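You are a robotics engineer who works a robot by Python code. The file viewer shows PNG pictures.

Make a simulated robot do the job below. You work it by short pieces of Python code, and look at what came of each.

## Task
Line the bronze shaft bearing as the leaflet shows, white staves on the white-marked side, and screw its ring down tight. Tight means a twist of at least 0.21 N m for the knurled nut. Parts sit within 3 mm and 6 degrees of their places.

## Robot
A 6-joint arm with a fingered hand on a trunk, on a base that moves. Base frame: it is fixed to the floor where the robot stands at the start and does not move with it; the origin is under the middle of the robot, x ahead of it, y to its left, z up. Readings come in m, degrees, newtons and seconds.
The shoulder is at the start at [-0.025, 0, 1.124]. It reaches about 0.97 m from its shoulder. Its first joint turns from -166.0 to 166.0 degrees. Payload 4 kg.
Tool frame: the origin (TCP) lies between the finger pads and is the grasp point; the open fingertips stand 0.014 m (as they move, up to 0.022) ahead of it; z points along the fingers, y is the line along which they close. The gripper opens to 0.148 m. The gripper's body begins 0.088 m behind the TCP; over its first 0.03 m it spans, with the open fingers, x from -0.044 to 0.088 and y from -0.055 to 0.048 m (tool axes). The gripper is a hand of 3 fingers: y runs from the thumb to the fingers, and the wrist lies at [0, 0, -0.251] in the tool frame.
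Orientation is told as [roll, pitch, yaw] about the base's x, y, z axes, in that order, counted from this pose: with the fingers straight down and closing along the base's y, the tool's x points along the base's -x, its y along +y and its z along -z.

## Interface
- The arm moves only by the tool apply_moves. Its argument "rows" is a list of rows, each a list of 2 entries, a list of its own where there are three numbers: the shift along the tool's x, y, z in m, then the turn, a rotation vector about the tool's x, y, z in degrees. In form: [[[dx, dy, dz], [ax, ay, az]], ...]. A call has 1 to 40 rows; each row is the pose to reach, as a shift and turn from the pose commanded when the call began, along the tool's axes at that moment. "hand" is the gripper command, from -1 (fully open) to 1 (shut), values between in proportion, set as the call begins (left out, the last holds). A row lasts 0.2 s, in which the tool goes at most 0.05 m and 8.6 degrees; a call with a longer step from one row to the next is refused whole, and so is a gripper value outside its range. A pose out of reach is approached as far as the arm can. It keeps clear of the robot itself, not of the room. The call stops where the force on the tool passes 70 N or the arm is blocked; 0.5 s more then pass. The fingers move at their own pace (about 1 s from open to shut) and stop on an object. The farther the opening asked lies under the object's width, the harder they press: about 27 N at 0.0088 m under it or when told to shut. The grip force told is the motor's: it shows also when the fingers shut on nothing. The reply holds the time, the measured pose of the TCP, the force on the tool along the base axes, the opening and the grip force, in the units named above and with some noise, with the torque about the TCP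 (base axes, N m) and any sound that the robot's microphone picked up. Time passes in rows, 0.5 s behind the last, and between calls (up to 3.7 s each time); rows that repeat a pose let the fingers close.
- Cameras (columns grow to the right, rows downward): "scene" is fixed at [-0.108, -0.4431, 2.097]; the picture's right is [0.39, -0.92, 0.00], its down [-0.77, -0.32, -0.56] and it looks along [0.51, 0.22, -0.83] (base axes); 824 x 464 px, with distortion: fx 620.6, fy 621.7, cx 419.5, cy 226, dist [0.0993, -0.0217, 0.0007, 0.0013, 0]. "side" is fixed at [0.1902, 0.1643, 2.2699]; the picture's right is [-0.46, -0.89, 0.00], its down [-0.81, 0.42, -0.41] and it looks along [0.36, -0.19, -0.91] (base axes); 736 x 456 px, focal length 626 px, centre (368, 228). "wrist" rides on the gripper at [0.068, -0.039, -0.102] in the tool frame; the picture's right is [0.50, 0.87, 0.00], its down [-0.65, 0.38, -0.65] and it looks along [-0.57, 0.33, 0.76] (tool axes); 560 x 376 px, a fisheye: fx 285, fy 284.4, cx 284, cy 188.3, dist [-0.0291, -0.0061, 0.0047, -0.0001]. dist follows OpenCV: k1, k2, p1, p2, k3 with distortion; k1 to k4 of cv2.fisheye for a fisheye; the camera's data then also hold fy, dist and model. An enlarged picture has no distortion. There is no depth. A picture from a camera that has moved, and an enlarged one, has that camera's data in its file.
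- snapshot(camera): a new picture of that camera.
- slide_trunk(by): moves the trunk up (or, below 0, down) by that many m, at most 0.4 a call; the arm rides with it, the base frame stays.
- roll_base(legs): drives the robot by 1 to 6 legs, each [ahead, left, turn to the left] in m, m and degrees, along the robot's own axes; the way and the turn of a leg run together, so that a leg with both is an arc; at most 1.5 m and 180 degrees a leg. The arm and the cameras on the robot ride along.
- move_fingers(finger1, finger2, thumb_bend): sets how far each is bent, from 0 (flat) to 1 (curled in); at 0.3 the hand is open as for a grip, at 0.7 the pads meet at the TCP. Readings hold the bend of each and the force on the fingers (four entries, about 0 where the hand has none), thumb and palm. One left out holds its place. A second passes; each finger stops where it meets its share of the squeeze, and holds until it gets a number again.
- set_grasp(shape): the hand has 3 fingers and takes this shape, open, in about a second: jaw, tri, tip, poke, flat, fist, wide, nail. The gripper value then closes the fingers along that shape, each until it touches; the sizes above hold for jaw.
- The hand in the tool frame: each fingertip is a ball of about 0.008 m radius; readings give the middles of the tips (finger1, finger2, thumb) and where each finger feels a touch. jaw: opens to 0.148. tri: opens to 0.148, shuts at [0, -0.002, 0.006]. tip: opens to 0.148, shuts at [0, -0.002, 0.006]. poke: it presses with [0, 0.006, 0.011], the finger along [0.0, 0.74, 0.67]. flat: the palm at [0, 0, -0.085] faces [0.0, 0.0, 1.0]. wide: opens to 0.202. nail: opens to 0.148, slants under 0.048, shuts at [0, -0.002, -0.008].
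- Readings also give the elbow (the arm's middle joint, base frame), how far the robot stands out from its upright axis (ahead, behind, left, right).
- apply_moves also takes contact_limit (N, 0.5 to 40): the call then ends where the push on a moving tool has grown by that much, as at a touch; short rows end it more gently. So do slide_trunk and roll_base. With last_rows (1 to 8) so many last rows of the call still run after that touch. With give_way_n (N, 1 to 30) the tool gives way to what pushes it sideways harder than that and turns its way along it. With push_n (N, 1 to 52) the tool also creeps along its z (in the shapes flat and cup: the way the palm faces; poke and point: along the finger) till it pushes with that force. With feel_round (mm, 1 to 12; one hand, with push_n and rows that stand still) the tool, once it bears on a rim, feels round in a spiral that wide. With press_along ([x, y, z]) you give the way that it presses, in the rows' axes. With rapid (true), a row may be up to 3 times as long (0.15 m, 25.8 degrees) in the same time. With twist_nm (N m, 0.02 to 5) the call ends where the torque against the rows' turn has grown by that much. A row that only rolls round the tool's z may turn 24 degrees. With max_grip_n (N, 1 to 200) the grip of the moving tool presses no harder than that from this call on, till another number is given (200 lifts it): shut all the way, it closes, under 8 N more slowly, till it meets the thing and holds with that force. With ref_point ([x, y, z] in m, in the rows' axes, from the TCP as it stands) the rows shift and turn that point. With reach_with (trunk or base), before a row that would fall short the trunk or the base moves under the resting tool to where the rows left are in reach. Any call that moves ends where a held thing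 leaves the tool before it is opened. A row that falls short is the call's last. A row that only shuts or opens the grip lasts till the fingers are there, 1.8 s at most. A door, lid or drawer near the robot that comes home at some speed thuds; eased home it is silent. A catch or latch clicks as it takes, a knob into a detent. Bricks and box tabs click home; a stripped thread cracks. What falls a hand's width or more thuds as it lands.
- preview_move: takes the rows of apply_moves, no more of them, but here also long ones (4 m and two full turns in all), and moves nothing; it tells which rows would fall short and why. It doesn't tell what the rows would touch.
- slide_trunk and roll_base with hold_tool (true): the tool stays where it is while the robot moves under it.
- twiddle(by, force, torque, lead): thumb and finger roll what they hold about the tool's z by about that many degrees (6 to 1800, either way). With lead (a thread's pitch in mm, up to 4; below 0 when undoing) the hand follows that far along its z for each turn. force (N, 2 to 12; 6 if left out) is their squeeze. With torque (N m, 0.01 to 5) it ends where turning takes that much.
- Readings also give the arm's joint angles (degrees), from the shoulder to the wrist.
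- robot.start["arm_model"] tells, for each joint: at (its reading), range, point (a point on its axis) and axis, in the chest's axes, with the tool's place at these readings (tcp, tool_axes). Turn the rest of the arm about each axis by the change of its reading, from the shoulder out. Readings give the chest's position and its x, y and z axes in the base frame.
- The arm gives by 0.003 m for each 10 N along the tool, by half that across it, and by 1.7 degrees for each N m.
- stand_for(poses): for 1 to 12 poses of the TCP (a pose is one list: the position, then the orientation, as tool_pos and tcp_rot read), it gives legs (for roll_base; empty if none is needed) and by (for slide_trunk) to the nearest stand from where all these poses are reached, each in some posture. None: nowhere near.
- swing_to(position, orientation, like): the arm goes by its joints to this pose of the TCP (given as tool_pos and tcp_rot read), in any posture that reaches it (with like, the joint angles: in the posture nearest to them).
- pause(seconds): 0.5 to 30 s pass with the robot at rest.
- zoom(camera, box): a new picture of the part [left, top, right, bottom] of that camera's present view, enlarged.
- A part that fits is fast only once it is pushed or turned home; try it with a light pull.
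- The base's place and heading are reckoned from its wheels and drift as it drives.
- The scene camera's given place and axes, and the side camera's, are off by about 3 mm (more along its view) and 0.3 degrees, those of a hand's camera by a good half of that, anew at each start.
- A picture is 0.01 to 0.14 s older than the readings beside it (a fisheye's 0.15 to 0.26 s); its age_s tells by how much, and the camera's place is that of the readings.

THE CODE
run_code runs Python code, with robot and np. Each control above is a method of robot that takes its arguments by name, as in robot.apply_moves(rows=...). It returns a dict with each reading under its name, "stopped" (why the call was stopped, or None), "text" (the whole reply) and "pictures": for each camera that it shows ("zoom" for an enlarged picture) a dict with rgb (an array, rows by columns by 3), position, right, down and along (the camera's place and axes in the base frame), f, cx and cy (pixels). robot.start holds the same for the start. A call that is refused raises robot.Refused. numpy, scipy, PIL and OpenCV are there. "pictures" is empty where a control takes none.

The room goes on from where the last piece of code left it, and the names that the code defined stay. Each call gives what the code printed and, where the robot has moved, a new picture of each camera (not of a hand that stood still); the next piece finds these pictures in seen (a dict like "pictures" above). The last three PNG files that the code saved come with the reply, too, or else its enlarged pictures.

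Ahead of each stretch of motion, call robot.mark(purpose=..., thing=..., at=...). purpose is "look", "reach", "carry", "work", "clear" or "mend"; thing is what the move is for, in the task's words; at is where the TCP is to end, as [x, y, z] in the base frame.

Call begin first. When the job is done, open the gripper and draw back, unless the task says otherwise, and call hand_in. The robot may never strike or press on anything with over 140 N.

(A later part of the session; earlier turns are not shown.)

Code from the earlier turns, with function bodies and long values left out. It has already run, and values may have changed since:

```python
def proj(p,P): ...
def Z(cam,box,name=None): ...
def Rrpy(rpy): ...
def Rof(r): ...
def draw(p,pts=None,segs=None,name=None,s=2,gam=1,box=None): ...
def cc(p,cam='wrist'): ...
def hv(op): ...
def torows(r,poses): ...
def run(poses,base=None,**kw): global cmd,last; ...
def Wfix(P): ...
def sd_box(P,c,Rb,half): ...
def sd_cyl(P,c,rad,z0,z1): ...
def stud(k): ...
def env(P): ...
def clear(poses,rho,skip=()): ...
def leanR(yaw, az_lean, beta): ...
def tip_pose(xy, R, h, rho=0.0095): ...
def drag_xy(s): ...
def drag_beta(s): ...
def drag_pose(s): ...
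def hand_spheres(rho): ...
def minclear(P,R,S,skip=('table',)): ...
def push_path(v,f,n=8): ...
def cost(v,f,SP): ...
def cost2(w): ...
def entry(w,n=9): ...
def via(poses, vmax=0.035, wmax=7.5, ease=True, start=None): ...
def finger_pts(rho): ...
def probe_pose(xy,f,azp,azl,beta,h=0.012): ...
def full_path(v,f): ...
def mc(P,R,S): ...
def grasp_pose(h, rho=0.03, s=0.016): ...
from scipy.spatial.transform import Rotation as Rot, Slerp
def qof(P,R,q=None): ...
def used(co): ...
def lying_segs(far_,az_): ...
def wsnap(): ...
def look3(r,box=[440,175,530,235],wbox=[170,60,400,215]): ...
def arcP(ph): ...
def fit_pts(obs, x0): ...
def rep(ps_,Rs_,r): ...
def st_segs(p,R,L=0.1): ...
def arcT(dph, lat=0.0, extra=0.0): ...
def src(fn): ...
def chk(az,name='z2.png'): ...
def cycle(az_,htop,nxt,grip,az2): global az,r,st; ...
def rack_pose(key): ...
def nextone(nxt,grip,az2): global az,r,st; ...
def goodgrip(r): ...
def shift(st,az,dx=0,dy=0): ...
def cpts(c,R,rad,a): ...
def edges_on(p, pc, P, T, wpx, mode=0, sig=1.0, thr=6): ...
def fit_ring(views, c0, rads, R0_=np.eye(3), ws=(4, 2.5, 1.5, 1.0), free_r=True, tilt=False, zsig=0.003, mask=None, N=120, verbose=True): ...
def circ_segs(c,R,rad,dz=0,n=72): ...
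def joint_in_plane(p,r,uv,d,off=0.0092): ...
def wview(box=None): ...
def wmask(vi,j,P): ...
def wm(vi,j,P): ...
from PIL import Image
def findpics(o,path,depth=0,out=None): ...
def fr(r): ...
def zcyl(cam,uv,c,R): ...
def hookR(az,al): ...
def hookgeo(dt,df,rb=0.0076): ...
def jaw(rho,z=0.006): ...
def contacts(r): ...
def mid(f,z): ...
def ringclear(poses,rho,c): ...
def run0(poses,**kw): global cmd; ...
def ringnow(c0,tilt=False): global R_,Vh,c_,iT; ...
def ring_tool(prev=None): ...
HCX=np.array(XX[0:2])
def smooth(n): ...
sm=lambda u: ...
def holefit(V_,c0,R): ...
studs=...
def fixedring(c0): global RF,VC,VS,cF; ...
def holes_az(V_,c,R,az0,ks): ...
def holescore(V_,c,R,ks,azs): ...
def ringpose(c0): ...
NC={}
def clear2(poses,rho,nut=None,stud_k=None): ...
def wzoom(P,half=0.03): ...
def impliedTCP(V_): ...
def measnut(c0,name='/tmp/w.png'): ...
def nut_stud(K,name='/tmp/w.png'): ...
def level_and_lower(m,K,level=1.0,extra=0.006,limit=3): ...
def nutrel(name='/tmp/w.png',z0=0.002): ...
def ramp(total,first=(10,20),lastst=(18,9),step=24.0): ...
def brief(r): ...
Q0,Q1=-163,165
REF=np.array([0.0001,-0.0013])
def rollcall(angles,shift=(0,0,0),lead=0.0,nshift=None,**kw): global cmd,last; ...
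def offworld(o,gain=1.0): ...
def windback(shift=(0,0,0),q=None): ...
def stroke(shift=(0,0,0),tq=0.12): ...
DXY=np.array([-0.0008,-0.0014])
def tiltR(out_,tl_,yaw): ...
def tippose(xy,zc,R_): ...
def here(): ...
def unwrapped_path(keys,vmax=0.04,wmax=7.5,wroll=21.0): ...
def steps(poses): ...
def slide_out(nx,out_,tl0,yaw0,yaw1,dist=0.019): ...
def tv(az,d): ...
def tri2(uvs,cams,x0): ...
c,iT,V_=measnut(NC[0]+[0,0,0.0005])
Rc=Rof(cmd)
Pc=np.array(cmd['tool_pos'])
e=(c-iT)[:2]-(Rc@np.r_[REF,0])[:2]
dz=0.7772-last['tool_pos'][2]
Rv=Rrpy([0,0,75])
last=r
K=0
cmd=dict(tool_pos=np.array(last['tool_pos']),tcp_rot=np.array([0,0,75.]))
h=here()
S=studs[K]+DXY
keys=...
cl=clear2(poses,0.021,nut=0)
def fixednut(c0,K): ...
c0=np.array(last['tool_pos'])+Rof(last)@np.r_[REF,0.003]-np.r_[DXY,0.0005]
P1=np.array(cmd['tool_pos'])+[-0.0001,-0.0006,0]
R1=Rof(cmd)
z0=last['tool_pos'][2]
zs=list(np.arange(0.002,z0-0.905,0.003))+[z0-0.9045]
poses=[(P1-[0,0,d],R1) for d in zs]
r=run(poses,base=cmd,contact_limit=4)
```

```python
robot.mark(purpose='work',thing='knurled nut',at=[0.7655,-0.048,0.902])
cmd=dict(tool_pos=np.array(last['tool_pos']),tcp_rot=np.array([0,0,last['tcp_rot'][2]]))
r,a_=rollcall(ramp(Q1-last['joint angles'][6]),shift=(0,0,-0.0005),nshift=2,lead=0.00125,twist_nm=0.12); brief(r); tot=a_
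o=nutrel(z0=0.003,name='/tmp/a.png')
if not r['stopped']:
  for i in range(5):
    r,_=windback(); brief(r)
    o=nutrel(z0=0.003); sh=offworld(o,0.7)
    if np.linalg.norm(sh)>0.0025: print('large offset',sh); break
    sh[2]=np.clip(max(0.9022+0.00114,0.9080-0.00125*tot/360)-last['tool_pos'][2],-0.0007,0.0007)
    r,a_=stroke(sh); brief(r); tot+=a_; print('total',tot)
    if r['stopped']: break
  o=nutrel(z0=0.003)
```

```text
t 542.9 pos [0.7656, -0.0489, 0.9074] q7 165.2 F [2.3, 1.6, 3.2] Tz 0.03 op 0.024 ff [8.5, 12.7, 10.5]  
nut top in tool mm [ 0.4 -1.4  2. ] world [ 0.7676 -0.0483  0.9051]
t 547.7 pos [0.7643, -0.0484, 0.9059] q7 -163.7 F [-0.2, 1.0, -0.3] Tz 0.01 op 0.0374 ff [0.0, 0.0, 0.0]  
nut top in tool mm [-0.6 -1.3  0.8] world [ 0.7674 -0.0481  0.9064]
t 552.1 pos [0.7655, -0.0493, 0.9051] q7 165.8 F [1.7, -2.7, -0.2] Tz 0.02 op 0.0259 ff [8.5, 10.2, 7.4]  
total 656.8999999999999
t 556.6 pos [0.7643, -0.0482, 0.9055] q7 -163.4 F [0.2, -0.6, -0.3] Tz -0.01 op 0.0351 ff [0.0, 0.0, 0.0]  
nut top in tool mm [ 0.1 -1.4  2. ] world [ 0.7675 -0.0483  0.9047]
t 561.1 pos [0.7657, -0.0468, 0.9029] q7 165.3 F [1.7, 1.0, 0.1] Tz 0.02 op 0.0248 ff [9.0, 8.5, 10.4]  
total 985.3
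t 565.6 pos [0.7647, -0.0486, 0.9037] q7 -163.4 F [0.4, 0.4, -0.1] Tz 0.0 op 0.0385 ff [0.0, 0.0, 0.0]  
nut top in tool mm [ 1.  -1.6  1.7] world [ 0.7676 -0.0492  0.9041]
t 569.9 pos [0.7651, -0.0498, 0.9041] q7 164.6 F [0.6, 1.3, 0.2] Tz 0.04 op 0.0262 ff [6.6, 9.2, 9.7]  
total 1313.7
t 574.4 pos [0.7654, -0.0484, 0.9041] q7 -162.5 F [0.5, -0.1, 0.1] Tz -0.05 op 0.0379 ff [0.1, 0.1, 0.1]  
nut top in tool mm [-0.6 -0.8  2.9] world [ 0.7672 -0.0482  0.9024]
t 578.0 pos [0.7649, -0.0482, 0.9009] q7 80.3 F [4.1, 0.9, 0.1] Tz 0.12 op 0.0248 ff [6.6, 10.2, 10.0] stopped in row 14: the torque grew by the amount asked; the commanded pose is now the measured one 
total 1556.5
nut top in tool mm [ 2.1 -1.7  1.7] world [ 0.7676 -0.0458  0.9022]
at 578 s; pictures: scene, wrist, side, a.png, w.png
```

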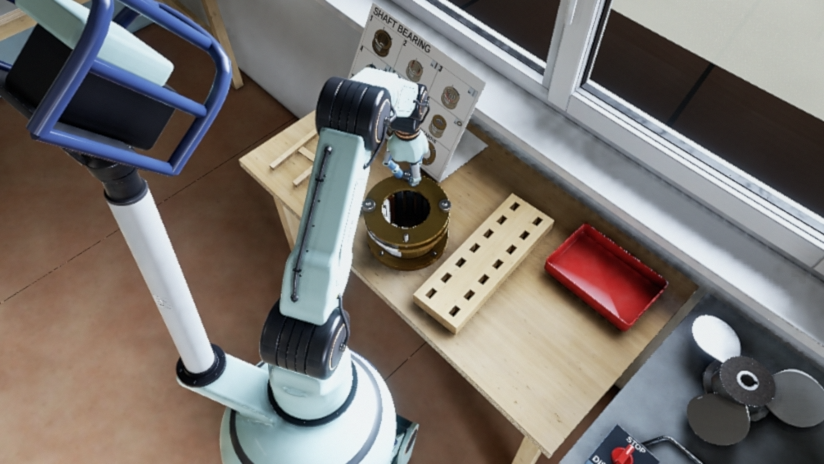

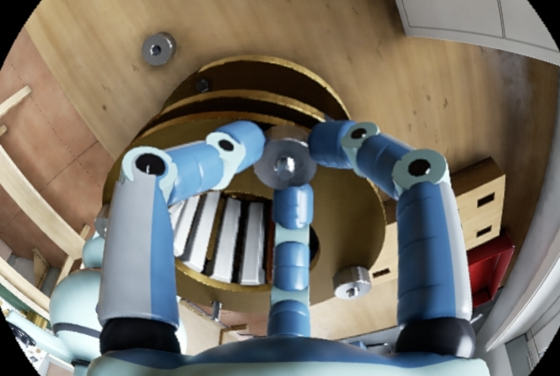

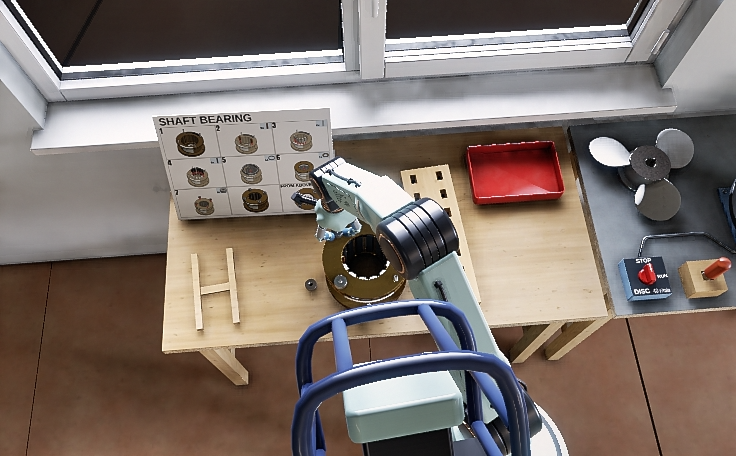

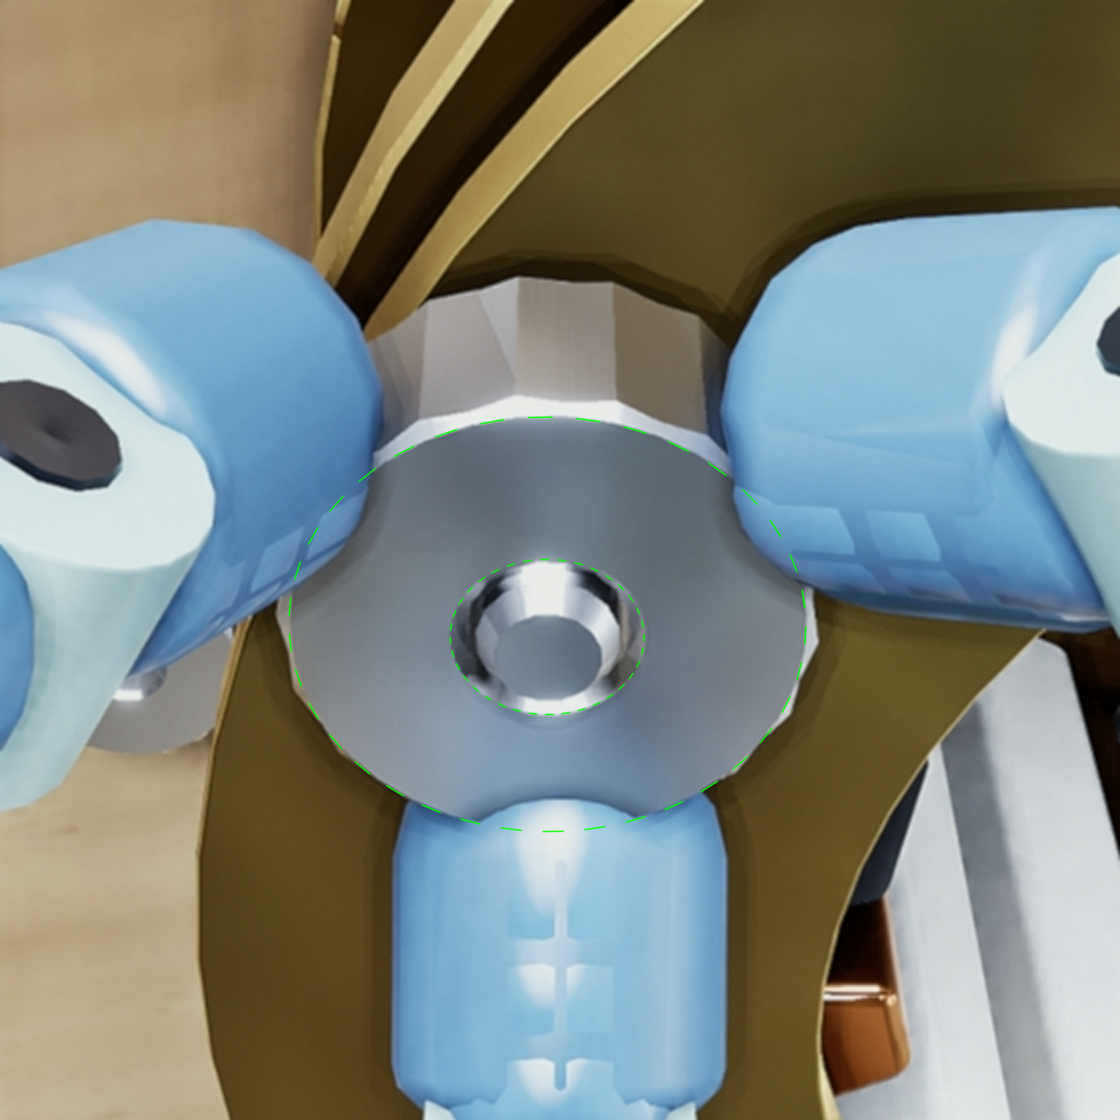

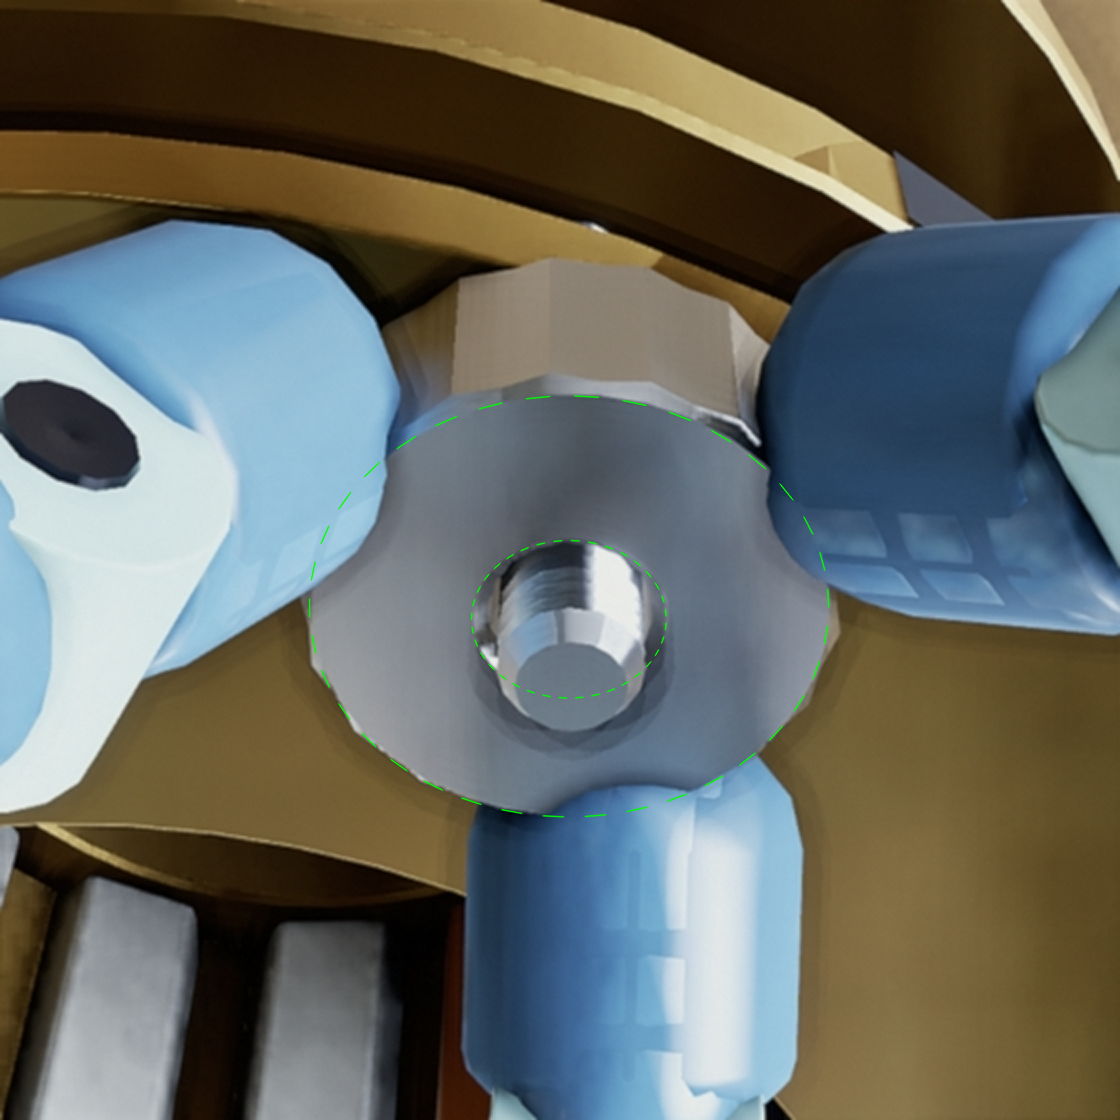

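```python
done_studs=[0,1,3]
N1=NC[1][:2]; o1=(N1-HCX)/np.linalg.norm(N1-HCX); print(np.linalg.norm(N1-HCX),np.degrees(np.arctan2(o1[1],o1[0])))
for yaw in (-105,-95,-85,-75,-65,-55,-45,135,145,155,165,175,185,195):
    row=[]
    for tl in (4,5.5,7,8.5,10):
        R_=tiltR(np.r_[o1,0],tl,yaw); zc=0.7695+0.026*np.sin(np.radians(tl))
        ps=[tippose(N1+o1*d*np.tan(np.radians(tl)),zc+d,R_) for d in np.arange(0,0.16,0.005)]
        cl=clear2(ps,0.026,nut=1); cl.pop('table',None); k=min(cl,key=lambda k:cl[k][0]); row.append((k,)+cl[k])
    print(yaw,row)
```

```text
0.14351562764452405 76.38679795289482
-105 [('flange', -8.5, 5, 'link'), ('flange', -6.6, 5, 'link'), ('flange', -4.9, 4, 'link'), ('flange', -3.4, 4, 'link'), ('flange', -1.6, 3, 'link')]
-95 [('ring', -2.2, 0, 'body'), ('flange', -0.2, 5, 'link'), ('flange', 1.5, 4, 'link'), ('flange', 3.0, 4, 'link'), ('flange', 4.7, 3, 'link')]
-85 [('ring', -2.7, 0, 'body'), ('ring', 0.1, 0, 'body'), ('ring', 2.8, 0, 'body'), ('ring', 5.6, 0, 'body'), ('ring', 8.5, 0, 'body')]
-75 [('ring', -2.2, 0, 'body'), ('ring', 0.5, 0, 'body'), ('ring', 3.3, 0, 'body'), ('ring', 6.1, 0, 'body'), ('ring', 8.9, 0, 'body')]
-65 [('ring', -2.7, 0, 'body'), ('ring', 0.1, 0, 'body'), ('ring', 2.8, 0, 'body'), ('ring', 5.6, 0, 'body'), ('ring', 8.5, 0, 'body')]
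-55 [('ring', -2.2, 0, 'body'), ('ring', 0.5, 0, 'body'), ('ring', 3.3, 0, 'body'), ('flange', 5.0, 4, 'link'), ('flange', 6.7, 3, 'link')]
-45 [('flange', -6.8, 5, 'link'), ('flange', -5.0, 5, 'link'), ('flange', -3.3, 4, 'link'), ('flange', -1.7, 4, 'link'), ('flange', 0.0, 3, 'link')]
135 [('flange', -8.5, 5, 'link'), ('flange', -6.6, 5, 'link'), ('flange', -4.9, 4, 'link'), ('flange', -3.4, 4, 'link'), ('flange', -1.6, 3, 'link')]
145 [('ring', -2.2, 0, 'body'), ('flange', -0.2, 5, 'link'), ('flange', 1.5, 4, 'link'), ('flange', 3.0, 4, 'link'), ('flange', 4.7, 3, 'link')]
155 [('ring', -2.7, 0, 'body'), ('ring', 0.1, 0, 'body'), ('ring', 2.8, 0, 'body'), ('ring', 5.6, 0, 'body'), ('ring', 8.5, 0, 'body')]
165 [('ring', -2.2, 0, 'body'), ('ring', 0.5, 0, 'body'), ('ring', 3.3, 0, 'body'), ('ring', 6.1, 0, 'body'), ('ring', 8.9, 0, 'body')]
175 [('ring', -2.7, 0, 'body'), ('ring', 0.1, 0, 'body'), ('ring', 2.8, 0, 'body'), ('ring', 5.6, 0, 'body'), ('ring', 8.5, 0, 'body')]
185 [('ring', -2.2, 0, 'body'), ('ring', 0.5, 0, 'body'), ('ring', 3.3, 0, 'body'), ('flange', 5.0, 4, 'link'), ('flange', 6.7, 3, 'link')]
195 [('flange', -6.8, 5, 'link'), ('flange', -5.0, 5, 'link'), ('flange', -3.3, 4, 'link'), ('flange', -1.7, 4, 'link'), ('flange', 0.0, 3, 'link')]
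at 578 s; pictures: none, as the robot has not moved
```

```python
cmd=dict(tool_pos=np.array(last['tool_pos']),tcp_rot=np.array([0,0,last['tcp_rot'][2]]))
r,_=windback(shift=(0.0003,0.0,0.0012),q=-28); brief(r)
o=nutrel(z0=0.003); sh=offworld(o,0.9); print(sh)
if np.linalg.norm(sh)<0.003:
    sh[2]=np.clip(0.9022-last['tool_pos'][2],-0.001,0.001)
    r,_=rollcall([0,0],shift=sh,nshift=1,hand=1.0,max_grip_n=22); fr(r)
    r,a_=rollcall(list(np.arange(4,121,4.0)),twist_nm=0.27); brief(r); print('turned',a_)
    r=robot.pause(seconds=0.5); last=r; fr(r); print(r.get('sound'))
    o=nutrel(z0=0.003)
```

```text
t 581.1 pos [0.7634, -0.048, 0.9026] q7 -27.9 F [-1.1, 0.3, -0.5] Tz -0.04 op 0.0361 ff [0.1, 0.0, 0.0]  
nut top in tool mm [1.2 0.2 2.4] world [ 0.7647 -0.0471  0.8997]
[0.0006 0.0015 0.    ]
t 581.9 pos [0.7648, -0.0461, 0.9027] [0.2, 0.5, -56.4] F [-0.3, -0.1, 0.3] mean None T [-0.01, -0.03, 0.01] op 0.0237 grip 11.7 ff [1.3, 0.6, 0.0, 0.1, 0.9, 0.0]
  rho [0.02   0.0223 0.0212] z [0.0061 0.0054 0.0065] touch [(0.0143, 0.0056), (0.0147, 0.006), (0.0135, 0.0073)] stopped None
t 583.5 pos [0.7633, -0.0469, 0.9035] q7 -12.0 F [0.0, -0.4, -0.4] Tz 0.29 op 0.0234 ff [21.6, 21.9, 20.9] stopped in row 5: the torque grew by the amount asked; the commanded pose is now the measured one 
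turned 15.399999999999999
t 584.0 pos [0.7633, -0.0468, 0.9035] [-0.2, 0.4, -71.5] F [1.6, 0.3, -0.7] mean [-0.24, 0.27, -0.18] T [-0.02, 0.01, 0.32] op 0.0235 grip 21.5 ff [22.8, 23.6, 0.0, 0.1, 21.2, 0.0]
  rho [0.0191 0.02   0.018 ] z [0.0053 0.0053 0.005 ] touch [(0.0157, 0.0047), (0.0144, 0.0048), (0.0125, 0.0052)] stopped None
None
nut top in tool mm [0.9 0.2 1.6] world [ 0.7657 -0.0458  0.9001]
at 584 s; pictures: scene, wrist, side, w.png
```

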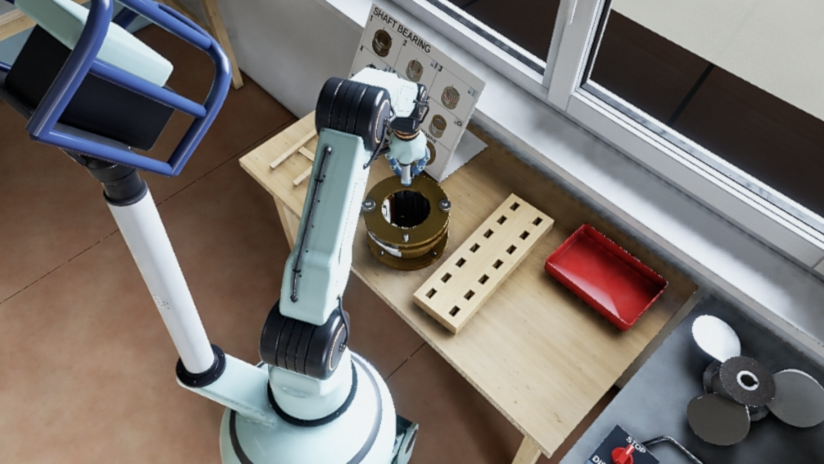

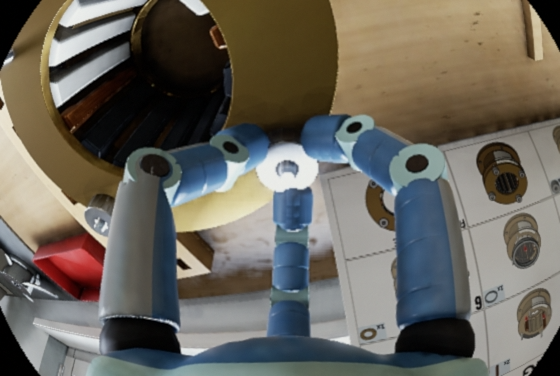

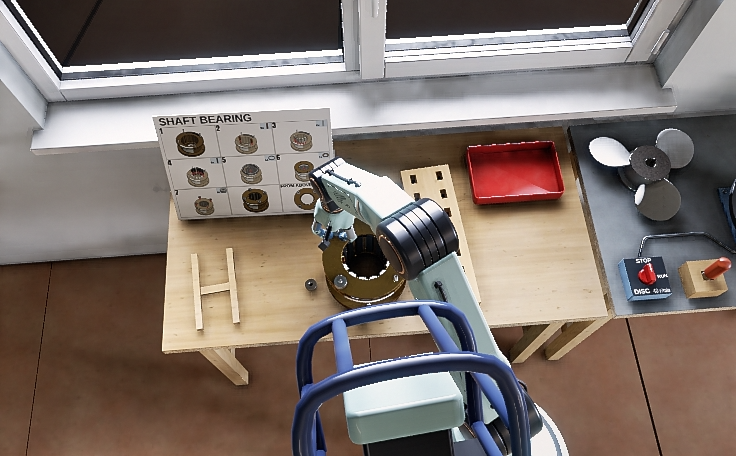

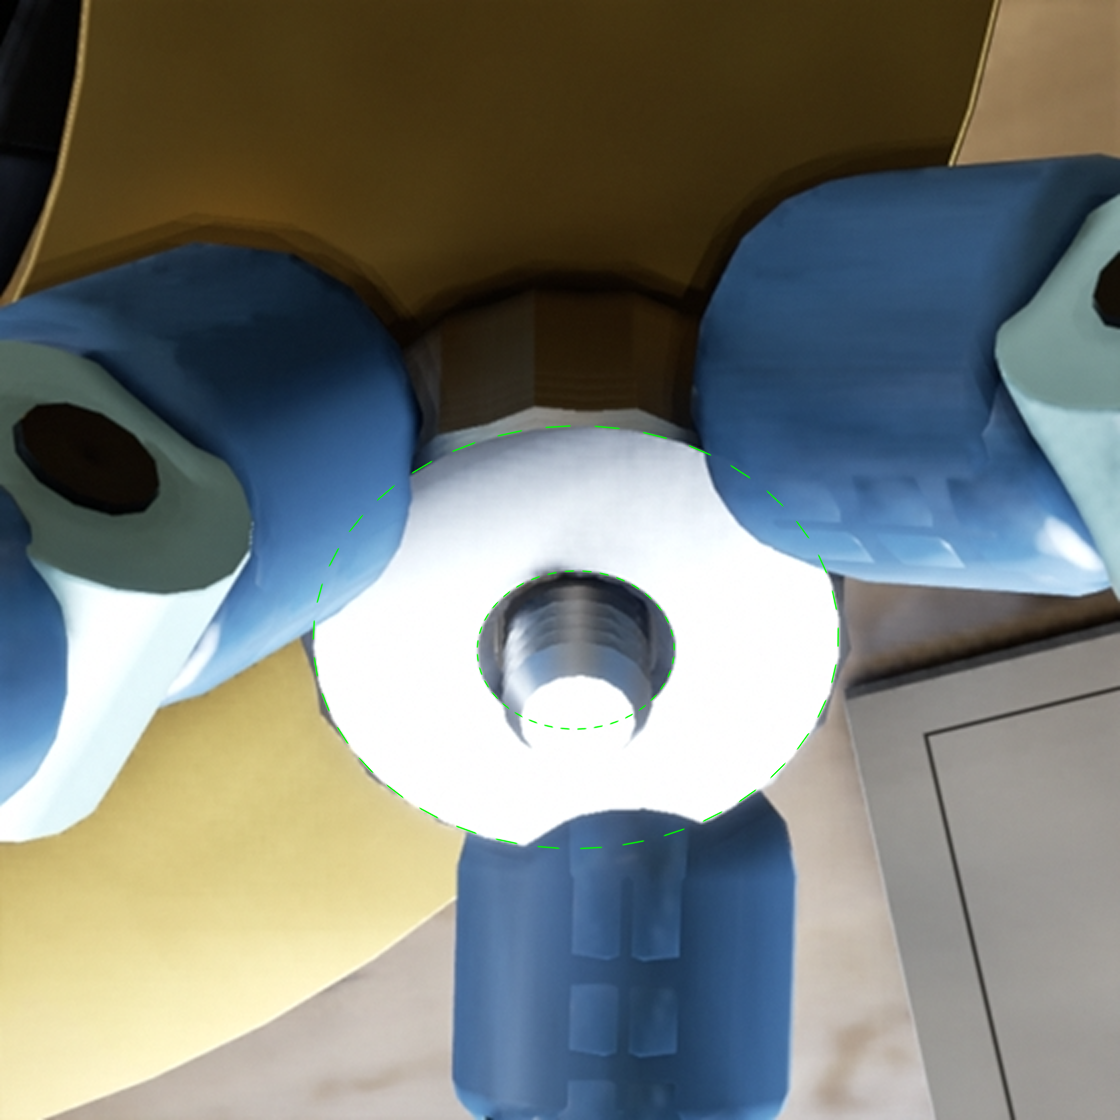

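```python
cmd=dict(tool_pos=np.array(last['tool_pos']),tcp_rot=np.array([0,0,last['tcp_rot'][2]]))
h=here(); y0_=cmd['tcp_rot'][2]; TL=6.5; N1a=N1+DXY; zc=0.7695+0.028*np.sin(np.radians(TL))
def onl(d,ex=0.0): return np.r_[N1a+o1*(0.002+ex+d*np.tan(np.radians(TL))),zc+d]
keys=[(h,(0,0),y0_),(h+[0,0,0.02],(0,0),y0_),(h+[-0.004,0.014,0.034],o1*0.5,y0_),
      (np.r_[0.738,0.035,0.928],o1*4,-74),(onl(0.115,0.006),o1*TL,-75),(onl(0.07,0.005),o1*TL,-75),(onl(0.025,0.002),o1*TL,-75)]
poses=unwrapped_path(keys,vmax=0.038,wmax=8.2,wroll=8.2)
dense=unwrapped_path(keys,vmax=0.005)
cl=clear2(dense[6:],0.029,nut=1); print(steps(poses),cl,[p[0].round(3).tolist() for p in poses])
print(clear2([tippose(onl(0)[:2],zc,tiltR(np.r_[o1,0],TL,-75))],0.028,nut=1))
pv=robot.preview_move(rows=torows(cmd,poses))['text']; print(pv[:200])
if min(v[0] for k,v in cl.items() if k!='stud0')>7 and pv.startswith('every'):
    robot.mark(purpose='clear',thing='knurled nut',at=[0.7635,-0.047,0.93])
    r=robot.apply_moves(rows=[[[0,0,0],[0,0,0]]],hand=hv(0.041),max_grip_n=10); last=r; brief(r)
    robot.mark(purpose='reach',thing='knurled nut',at=[float(N1a[0]),float(N1a[1]),0.778])
    r=run(poses+[poses[-1]]*2,base=cmd); fr(r); print(r['joint angles'])
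    c,iT,V_=measnut(NC[1]+[0,0,0.0007])
```

```text
[(15, 0.0, 0.0), (26, 0.6, 0.0), (36, 1.7, 1.2), (36, 1.9, 1.4), (36, 1.6, 0.7), (35, 0.6, 0.2), (35, 0.0, 0.0), (23, 0.0, 0.0), (13, 0.0, 0.0), (7, 0.0, 0.0)] {'flange': (18.9, 50, 'link'), 'ring': (15.1, 50, 'body'), 'stud0': (14.1, 0, 'tip')} [[0.763, -0.047, 0.919], [0.758, -0.029, 0.937], [0.748, 0.006, 0.936], [0.736, 0.04, 0.933], [0.724, 0.068, 0.914], [0.719, 0.077, 0.881], [0.718, 0.072, 0.846], [0.717, 0.068, 0.824], [0.716, 0.065, 0.811], [0.716, 0.064, 0.804]]
{'flange': (13.4, 0, 'body'), 'foot': (17.5, 0, 'link'), 'table': (0.8, 0, 'tip'), 'ring': (2.8, 0, 'body')}
every row is in reach
fingertips at the last pose, as now bent (base frame): [[0.719, 0.083, 0.796], [0.734, 0.053, 0.799], [0.7, 0.06, 0.799]]
t 585.2 pos [0.7633, -0.047, 0.9036] q7 -11.6 F [0.3, 0.0, 0.8] Tz -0.03 op 0.0413 ff [0.1, 0.0, 0.1]  
off cmd [ 2.53 -0.12  1.47  0.25  0.25 -0.97]
t 587.7 pos [0.7183, 0.0639, 0.8051] [-3.3, -5.4, -75.8] F [0.1, -0.4, -0.2] mean [-0.08, -0.13, -0.3] T [0.01, -0.01, -0.01] op 0.0407 grip 0.0 ff [0.0, 0.0, 0.1, 0.1, 0.1, 0.0]
  rho [0.029  0.029  0.0276] z [0.006  0.0061 0.0051] touch [] stopped None
[-21.0, 45.7, 0.0, 93.5, -12.6, 38.2, 16.7]
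ring [0.7155 0.0566 0.7752] tilt [ 0. -0.] radii [0.0141 0.0053] [(58, 0.03), (51, 0.07)]
nut [0.7155 0.0566 0.7752] nut-iT [ -4.4  -5.8 -30.1] iT-cmd [ 3.7 -1.6  1.4]
at 588 s; pictures: scene, wrist, side, w.png
```

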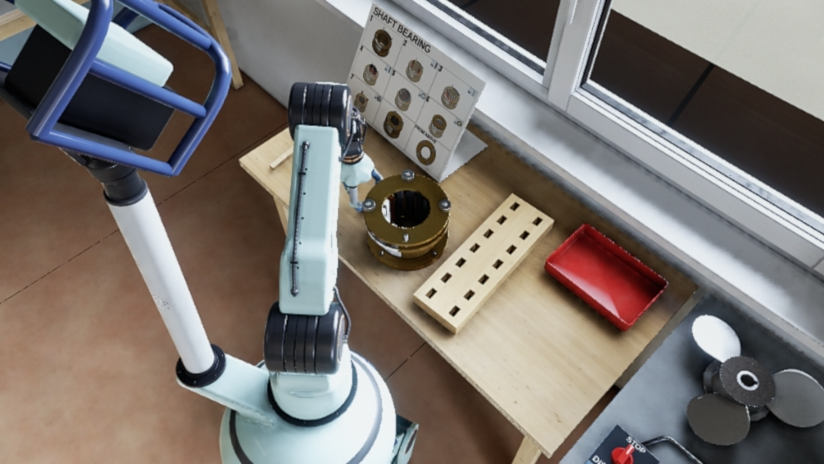

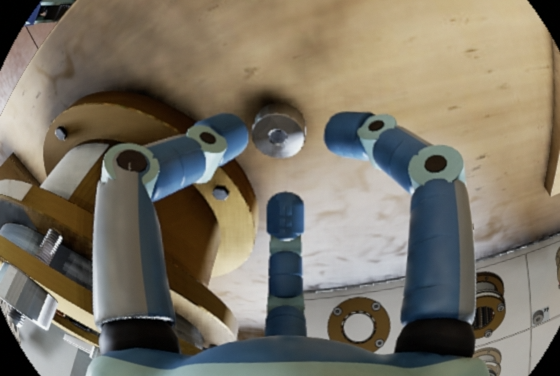

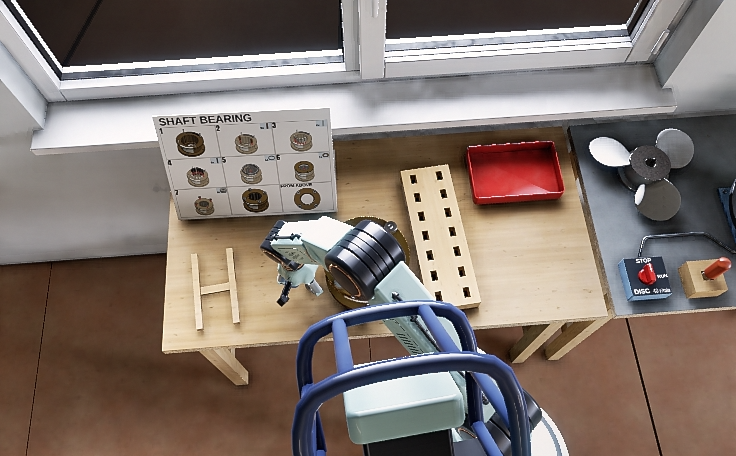

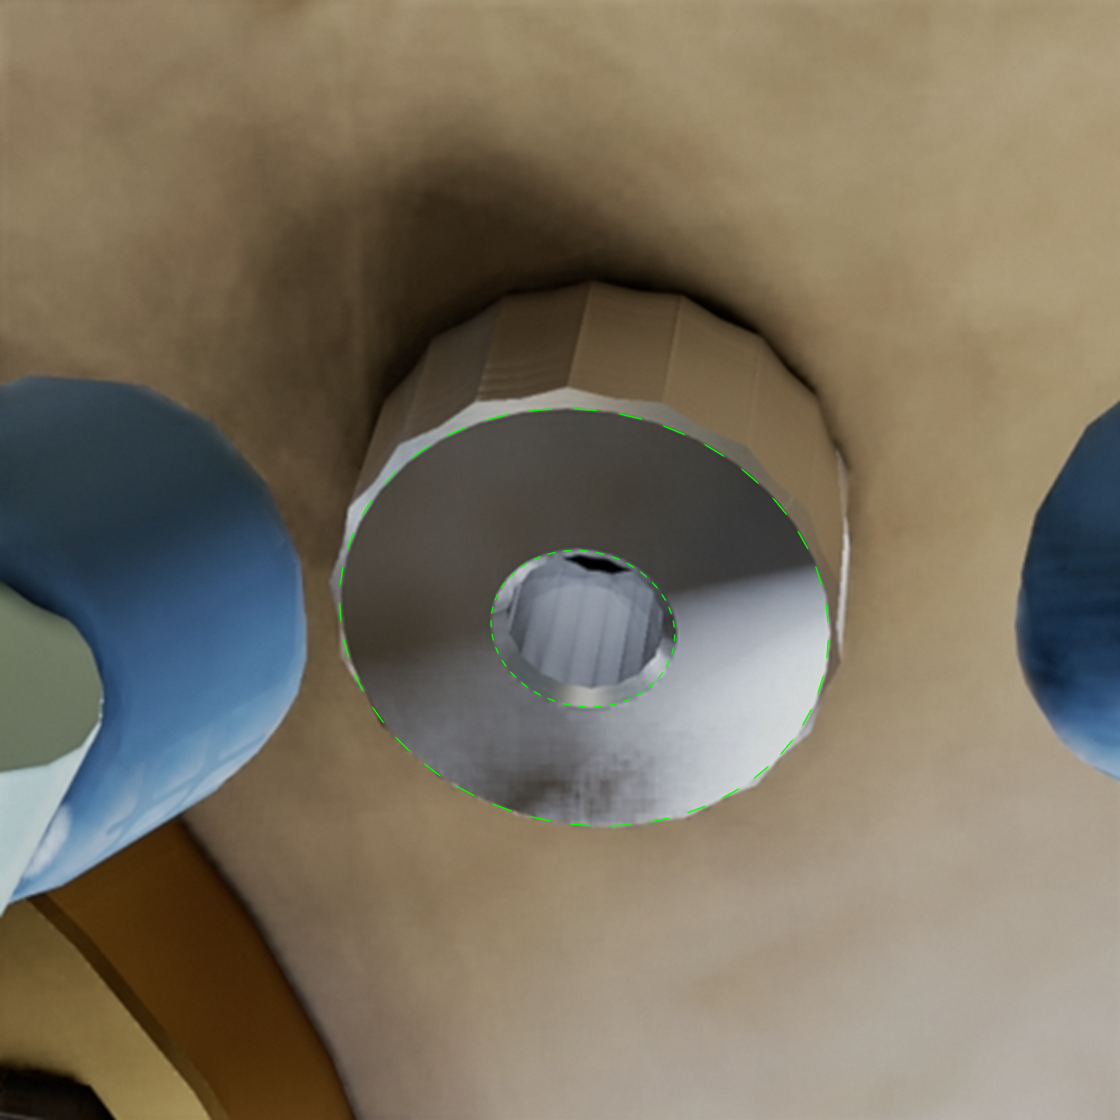

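```python
Rc=Rof(cmd); Pc=np.array(cmd['tool_pos'])
e=(c-iT)[:2]-(Rc@np.r_[REF,0.006])[:2]+o1*0.002; dz=0.7786-last['tool_pos'][2]; print(e,dz)
Rv=tiltR(np.r_[o1,0],TL+0.2,-74.5)
fs=[(0.25,0.15),(0.45,0.33),(0.62,0.51),(0.78,0.69),(0.92,0.86),(1,0.96),(1,1)]
poses=[(Pc+np.r_[e*a,dz*b],Rv) for a,b in fs]
r=run(poses,base=cmd,contact_limit=3); fr(r); contacts(r)
V_=wzoom(np.array(last['tool_pos'])+[0,0,-0.008],0.035); Image.fromarray(V_[0]['rgb']).save('/tmp/w.png')
a=Z('scene',[335,160,395,220],'/tmp/a.png')
```

```text
[-0.0025 -0.0029] -0.02650000000000008
off cmd [ 2.05  1.82  0.35  0.55  0.08 -0.56]
t 589.4 pos [0.7157, 0.0629, 0.7777] [-3.2, -5.3, -74.9] F [-0.1, 0.6, 1.4] mean None T [0.08, -0.02, -0.02] op 0.0407 grip 0.1 ff [2.2, 0.1, 0.0, 0.1, 0.1, 0.0]
  rho [0.029  0.029  0.0276] z [0.006  0.0061 0.0051] touch [(0.0284, 0.0151), None, None] stopped None
f1 tip [0.7228 0.0902 0.7686] touch [0.724  0.0882 0.7596] elev -75.4 len 9.3
f2 no touch [0.7361 0.0419 0.7731]
th no touch [0.6888 0.0556 0.7741]
at 589 s; pictures: scene, wrist, side, w.png, a.png
```

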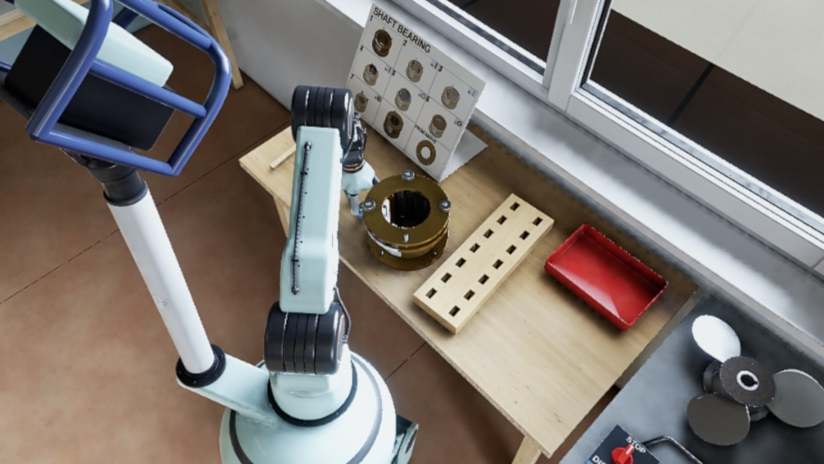

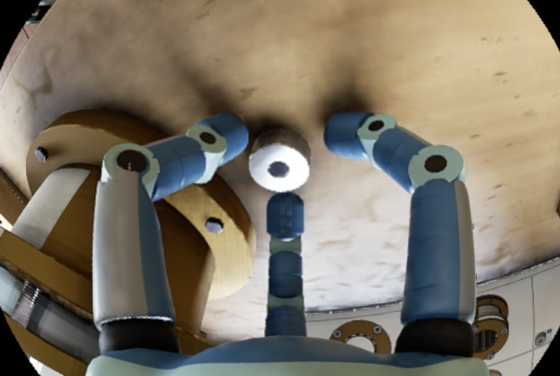

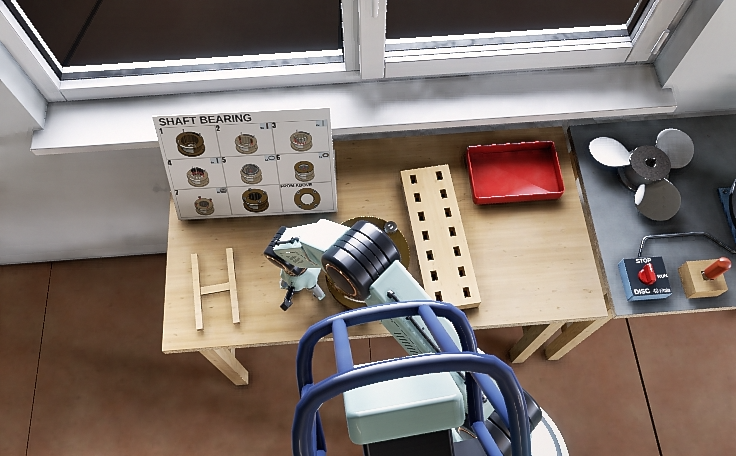

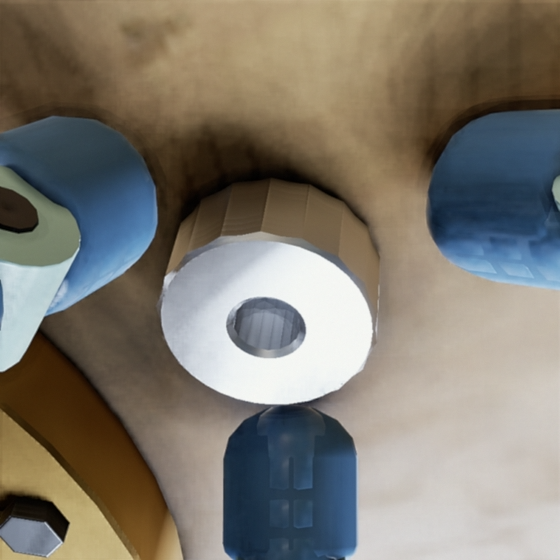

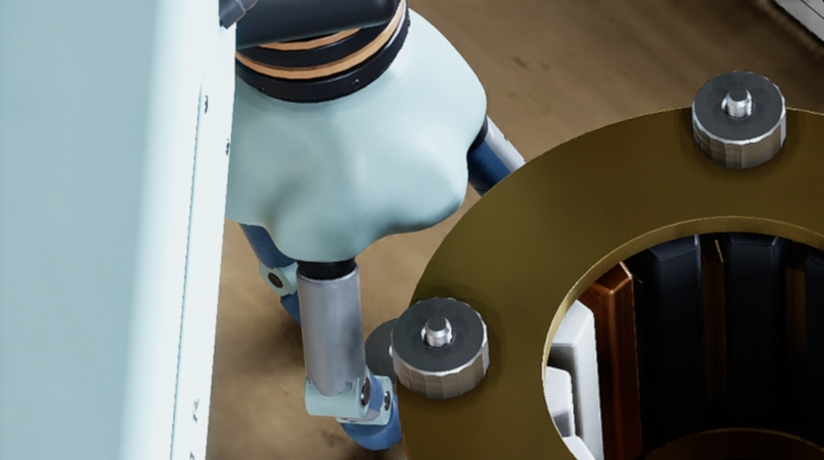

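```python
Pc=np.array(cmd['tool_pos']); Rc=Rof(cmd); piv=Pc+Rc@np.array(last['fingertips'][0])
dR=Rot.from_rotvec(-np.cross([0,0,1.],np.r_[o1,0])*np.radians(1.4)).as_matrix()
P2=piv+dR@(Pc-piv)-np.r_[o1*0.001,0.0]; R2=dR@Rc
print(P2-Pc, clear2([(P2+(np.array(last['tool_pos'])-Pc)-np.r_[DXY,0],dR@Rof(last))],0.021,nut=1))
r=run0([(P2,R2)]*6,hand=1.0,max_grip_n=10); fr(r); contacts(r)
V_=wzoom(np.array(last['tool_pos'])+[0,0,-0.008],0.03); Image.fromarray(V_[0]['rgb']).save('/tmp/w.png')
```

```text
[-0.0003 -0.0012 -0.0007] {'flange': (12.3, 0, 'body'), 'foot': (22.9, 0, 'link'), 'table': (0.6, 0, 'tip'), 'ring': (3.9, 0, 'body')}
off cmd [ 2.03  0.33 -2.21  0.11  0.16 -0.43]
t 591.0 pos [0.7157, 0.0605, 0.7745] [-2.7, -4.4, -74.9] F [-0.1, 0.5, 0.3] mean [0.49, 0.86, 2.33] T [0.0, 0.01, 0.01] op 0.0265 grip 10.1 ff [7.6, 7.8, 0.0, 0.1, 8.4, 0.1]
  rho [0.0159 0.0201 0.0205] z [0.0046 0.0044 0.0046] touch [(0.0101, 0.0061), (0.0161, 0.005), (0.0159, 0.005)] stopped None
f1 tip [0.719  0.0756 0.7685] touch [0.7171 0.0699 0.7675] elev -9.2 len 6.0
f2 tip [0.7295 0.0455 0.771 ] touch [0.7263 0.0482 0.7703] elev -10.4 len 4.1
th tip [0.6957 0.055  0.7709] touch [0.7002 0.0559 0.7703] elev -7.3 len 4.6
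at 591 s; pictures: scene, wrist, side, w.png
```

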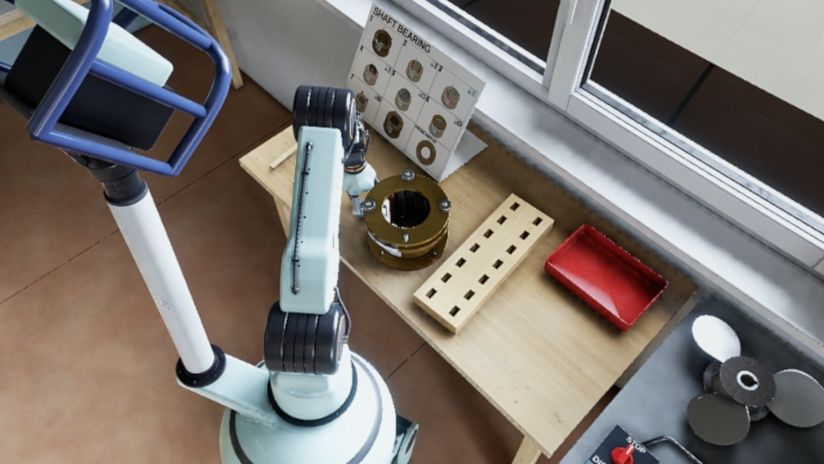

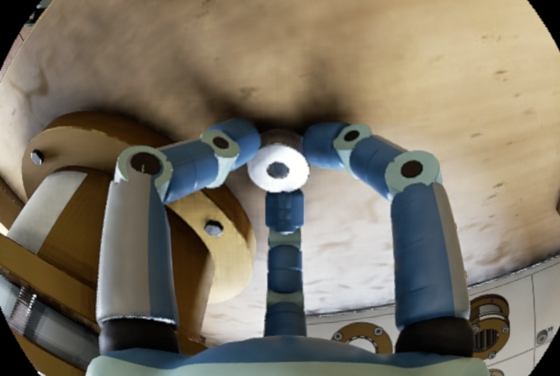

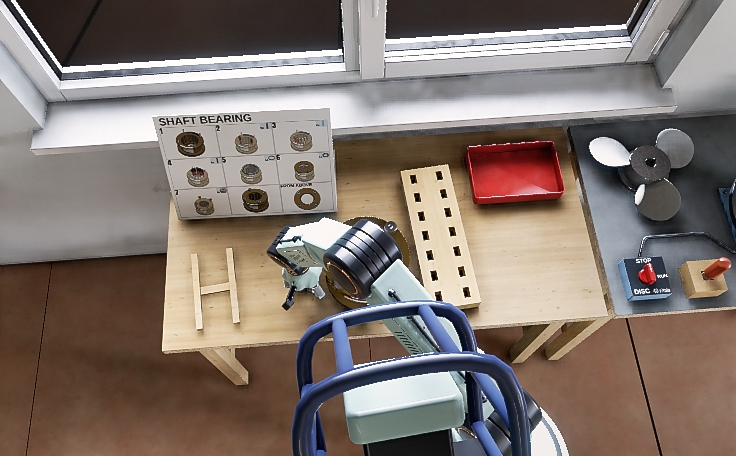

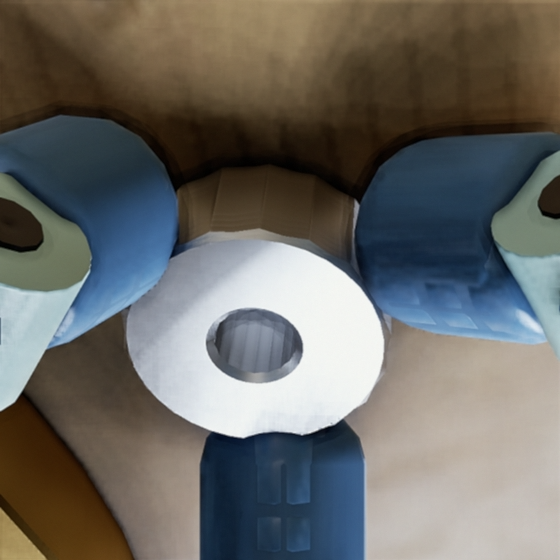

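```python
K=2; left=[]
cmd=dict(tool_pos=np.array(last['tool_pos']),tcp_rot=np.array(last['tcp_rot']))
h=here(); zt=-Rof(cmd)[:,2]; t0=np.degrees(np.arcsin(zt[:2])); tl=np.linalg.norm(t0); az0=np.degrees(np.arctan2(t0[1],t0[0])); ya=-75.0
print(tl,az0, np.degrees(Rot.from_matrix(Rof(cmd).T@tiltR(np.r_[t0/tl,0],tl,ya)).as_rotvec()))
YE=21; dy=YE-ya
off=(Rot.from_euler('z',dy,degrees=True).apply([-0.0013,-0.0023,0]))[:2]
S=studs[K]+DXY-off
def kk(P,f): return (np.array(P,float),tv(az0+dy*f,tl),ya+dy*f)
keys=[kk(h,0),kk(h+np.r_[o1*0.004,0.02],0),kk(np.r_[h[:2]+o1*0.012,0.84],0),kk(np.r_[h[:2]+o1*0.012,0.89],0.04),kk(np.r_[h[:2]+[-0.008,-0.008],0.928],0.17),
      kk([0.665,-0.02,0.94],0.52),kk([0.62,-0.085,0.937],0.84),kk(np.r_[S,0.9205],1)]
poses=unwrapped_path(keys,vmax=0.036,wmax=8.2,wroll=8.2); dense=unwrapped_path(keys,vmax=0.005,wmax=2,wroll=2)
cl=clear2(dense[3:],0.021); print(steps(poses),cl)
pv=robot.preview_move(rows=torows(cmd,poses))['text']; print(pv[:300]); print(qof(*poses[-1]))
```

```text
5.159940887083903 73.53884565553125 [-0.0019  0.0001 -0.0037]
[(15, 0.0, -0.0), (28, 0.0, 0.0), (34, 0.0, -0.1), (34, 0.2, -2.4), (33, 0.6, -6.2), (23, 0.7, -7.8), (18, 0.7, -7.8), (20, 0.7, -7.8), (21, 0.7, -7.8), (21, 0.7, -7.8), (20, 0.6, -7.8), (20, 0.7, -7.8), (20, 0.7, -7.8), (20, 0.7, -7.8), (21, 0.7, -7.6), (15, 0.5, -5.0), (9, 0.3, -2.8), (5, 0.1, -1.6)] {'flange': (20.2, 0, 'link'), 'table': (13.8, 0, 'tip'), 'ring': (5.8, 0, 'body'), 'stud1': (23.7, 46, 'tip'), 'stud2': (12.9, 75, 'tip')}
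every row is in reach
fingertips at the last pose, as now bent (base frame): [[0.576, -0.114, 0.921], [0.605, -0.1, 0.923], [0.6, -0.136, 0.923]]
(array([   1.0552,   11.6468,    0.    ,  133.27  ,   -1.7594,   22.3195, -110.8009]), np.float64(2.171188050051635e-12))
at 591 s; pictures: scene, wrist, side
```

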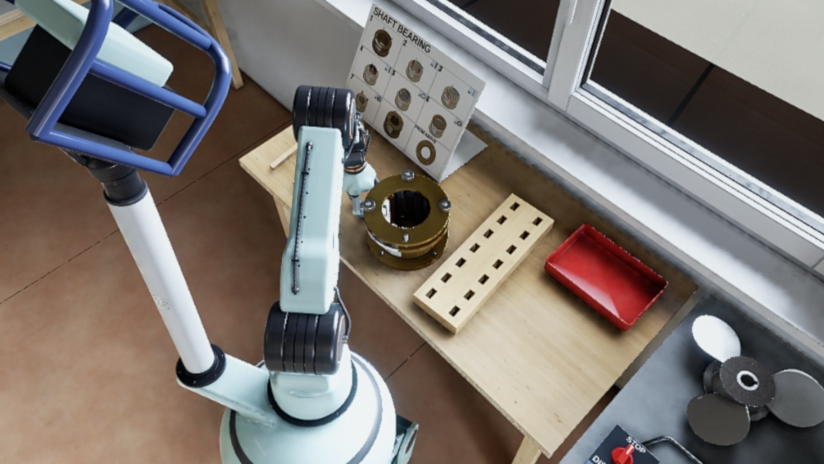

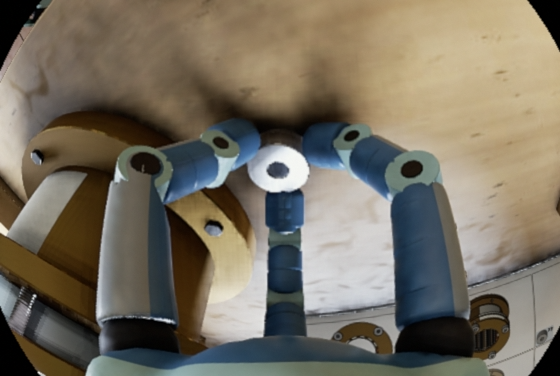

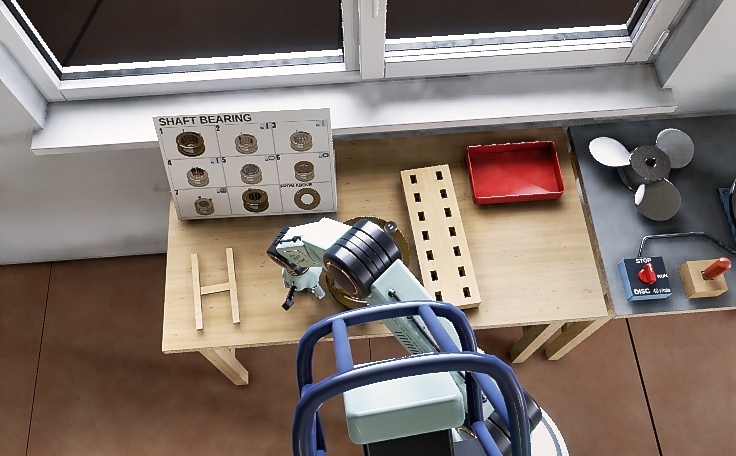

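```python
robot.mark(purpose='carry',thing='knurled nut',at=[float(S[0]),float(S[1]),0.906])
ps=[(poses[0][0]*0.35+np.array(cmd['tool_pos'])*0.65,poses[0][1])]+poses+[poses[-1]]*2
r=run(ps,base=cmd); fr(r); print(r['joint angles'])
c0=np.array(last['tool_pos'])+np.r_[off,-0.001]-np.r_[DXY,0.0005]
cN,vs=fixednut(c0,K)
ROFF=np.array([0.0,0.0008])
m=nut_stud(K)
```

```text
off cmd [-0.21  0.87  0.92 -0.12 -0.26 -0.12]
t 595.3 pos [0.5925, -0.1152, 0.9274] [-2.9, -4.6, 21.0] F [0.6, -0.2, -0.2] mean [0.0, -0.04, -1.28] T [0.03, 0.04, 0.0] op 0.0262 grip 9.9 ff [7.3, 8.3, 0.0, 0.1, 9.6, 0.1]
  rho [0.0159 0.0201 0.0205] z [0.0046 0.0044 0.0046] touch [(0.0109, 0.0056), (0.0149, 0.0046), (0.0163, 0.0051)] stopped None
[0.9, 11.4, 0.0, 133.4, -2.1, 22.2, -110.3]
ring [ 0.5963 -0.1163  0.924 ] tilt [ 0. -0.] radii [0.0142 0.0053] [(38, 0.13), (64, 0.07), (3, 0.1)]
stud-nut by fixed cams [0.1 0.4]
ring [ 0.5974 -0.1167  0.9234] tilt [-0.83  2.7 ] radii [0.0141 0.0053] [(48, 0.11), (64, 0.1)]
ring [ 0.6821 -0.0822  0.8845] tilt [-0. -0.] radii [0.104  0.0584] [(86, 0.35), (94, 0.64)]
ring [ 0.5977 -0.1158  0.8845] tilt [-0. -0.] radii [0.0053] [(27, 0.17)]
nut top-iT [ 3.5 -0.9 -3.8] axis [0.047 0.015 0.999] | nut bottom over stud top 4.9
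stud - nut bottom: by ring [ 0.8 -0.5] by hole [1.  0.3]
at 595 s; pictures: scene, wrist, side, a.png, b.png, w.png
```

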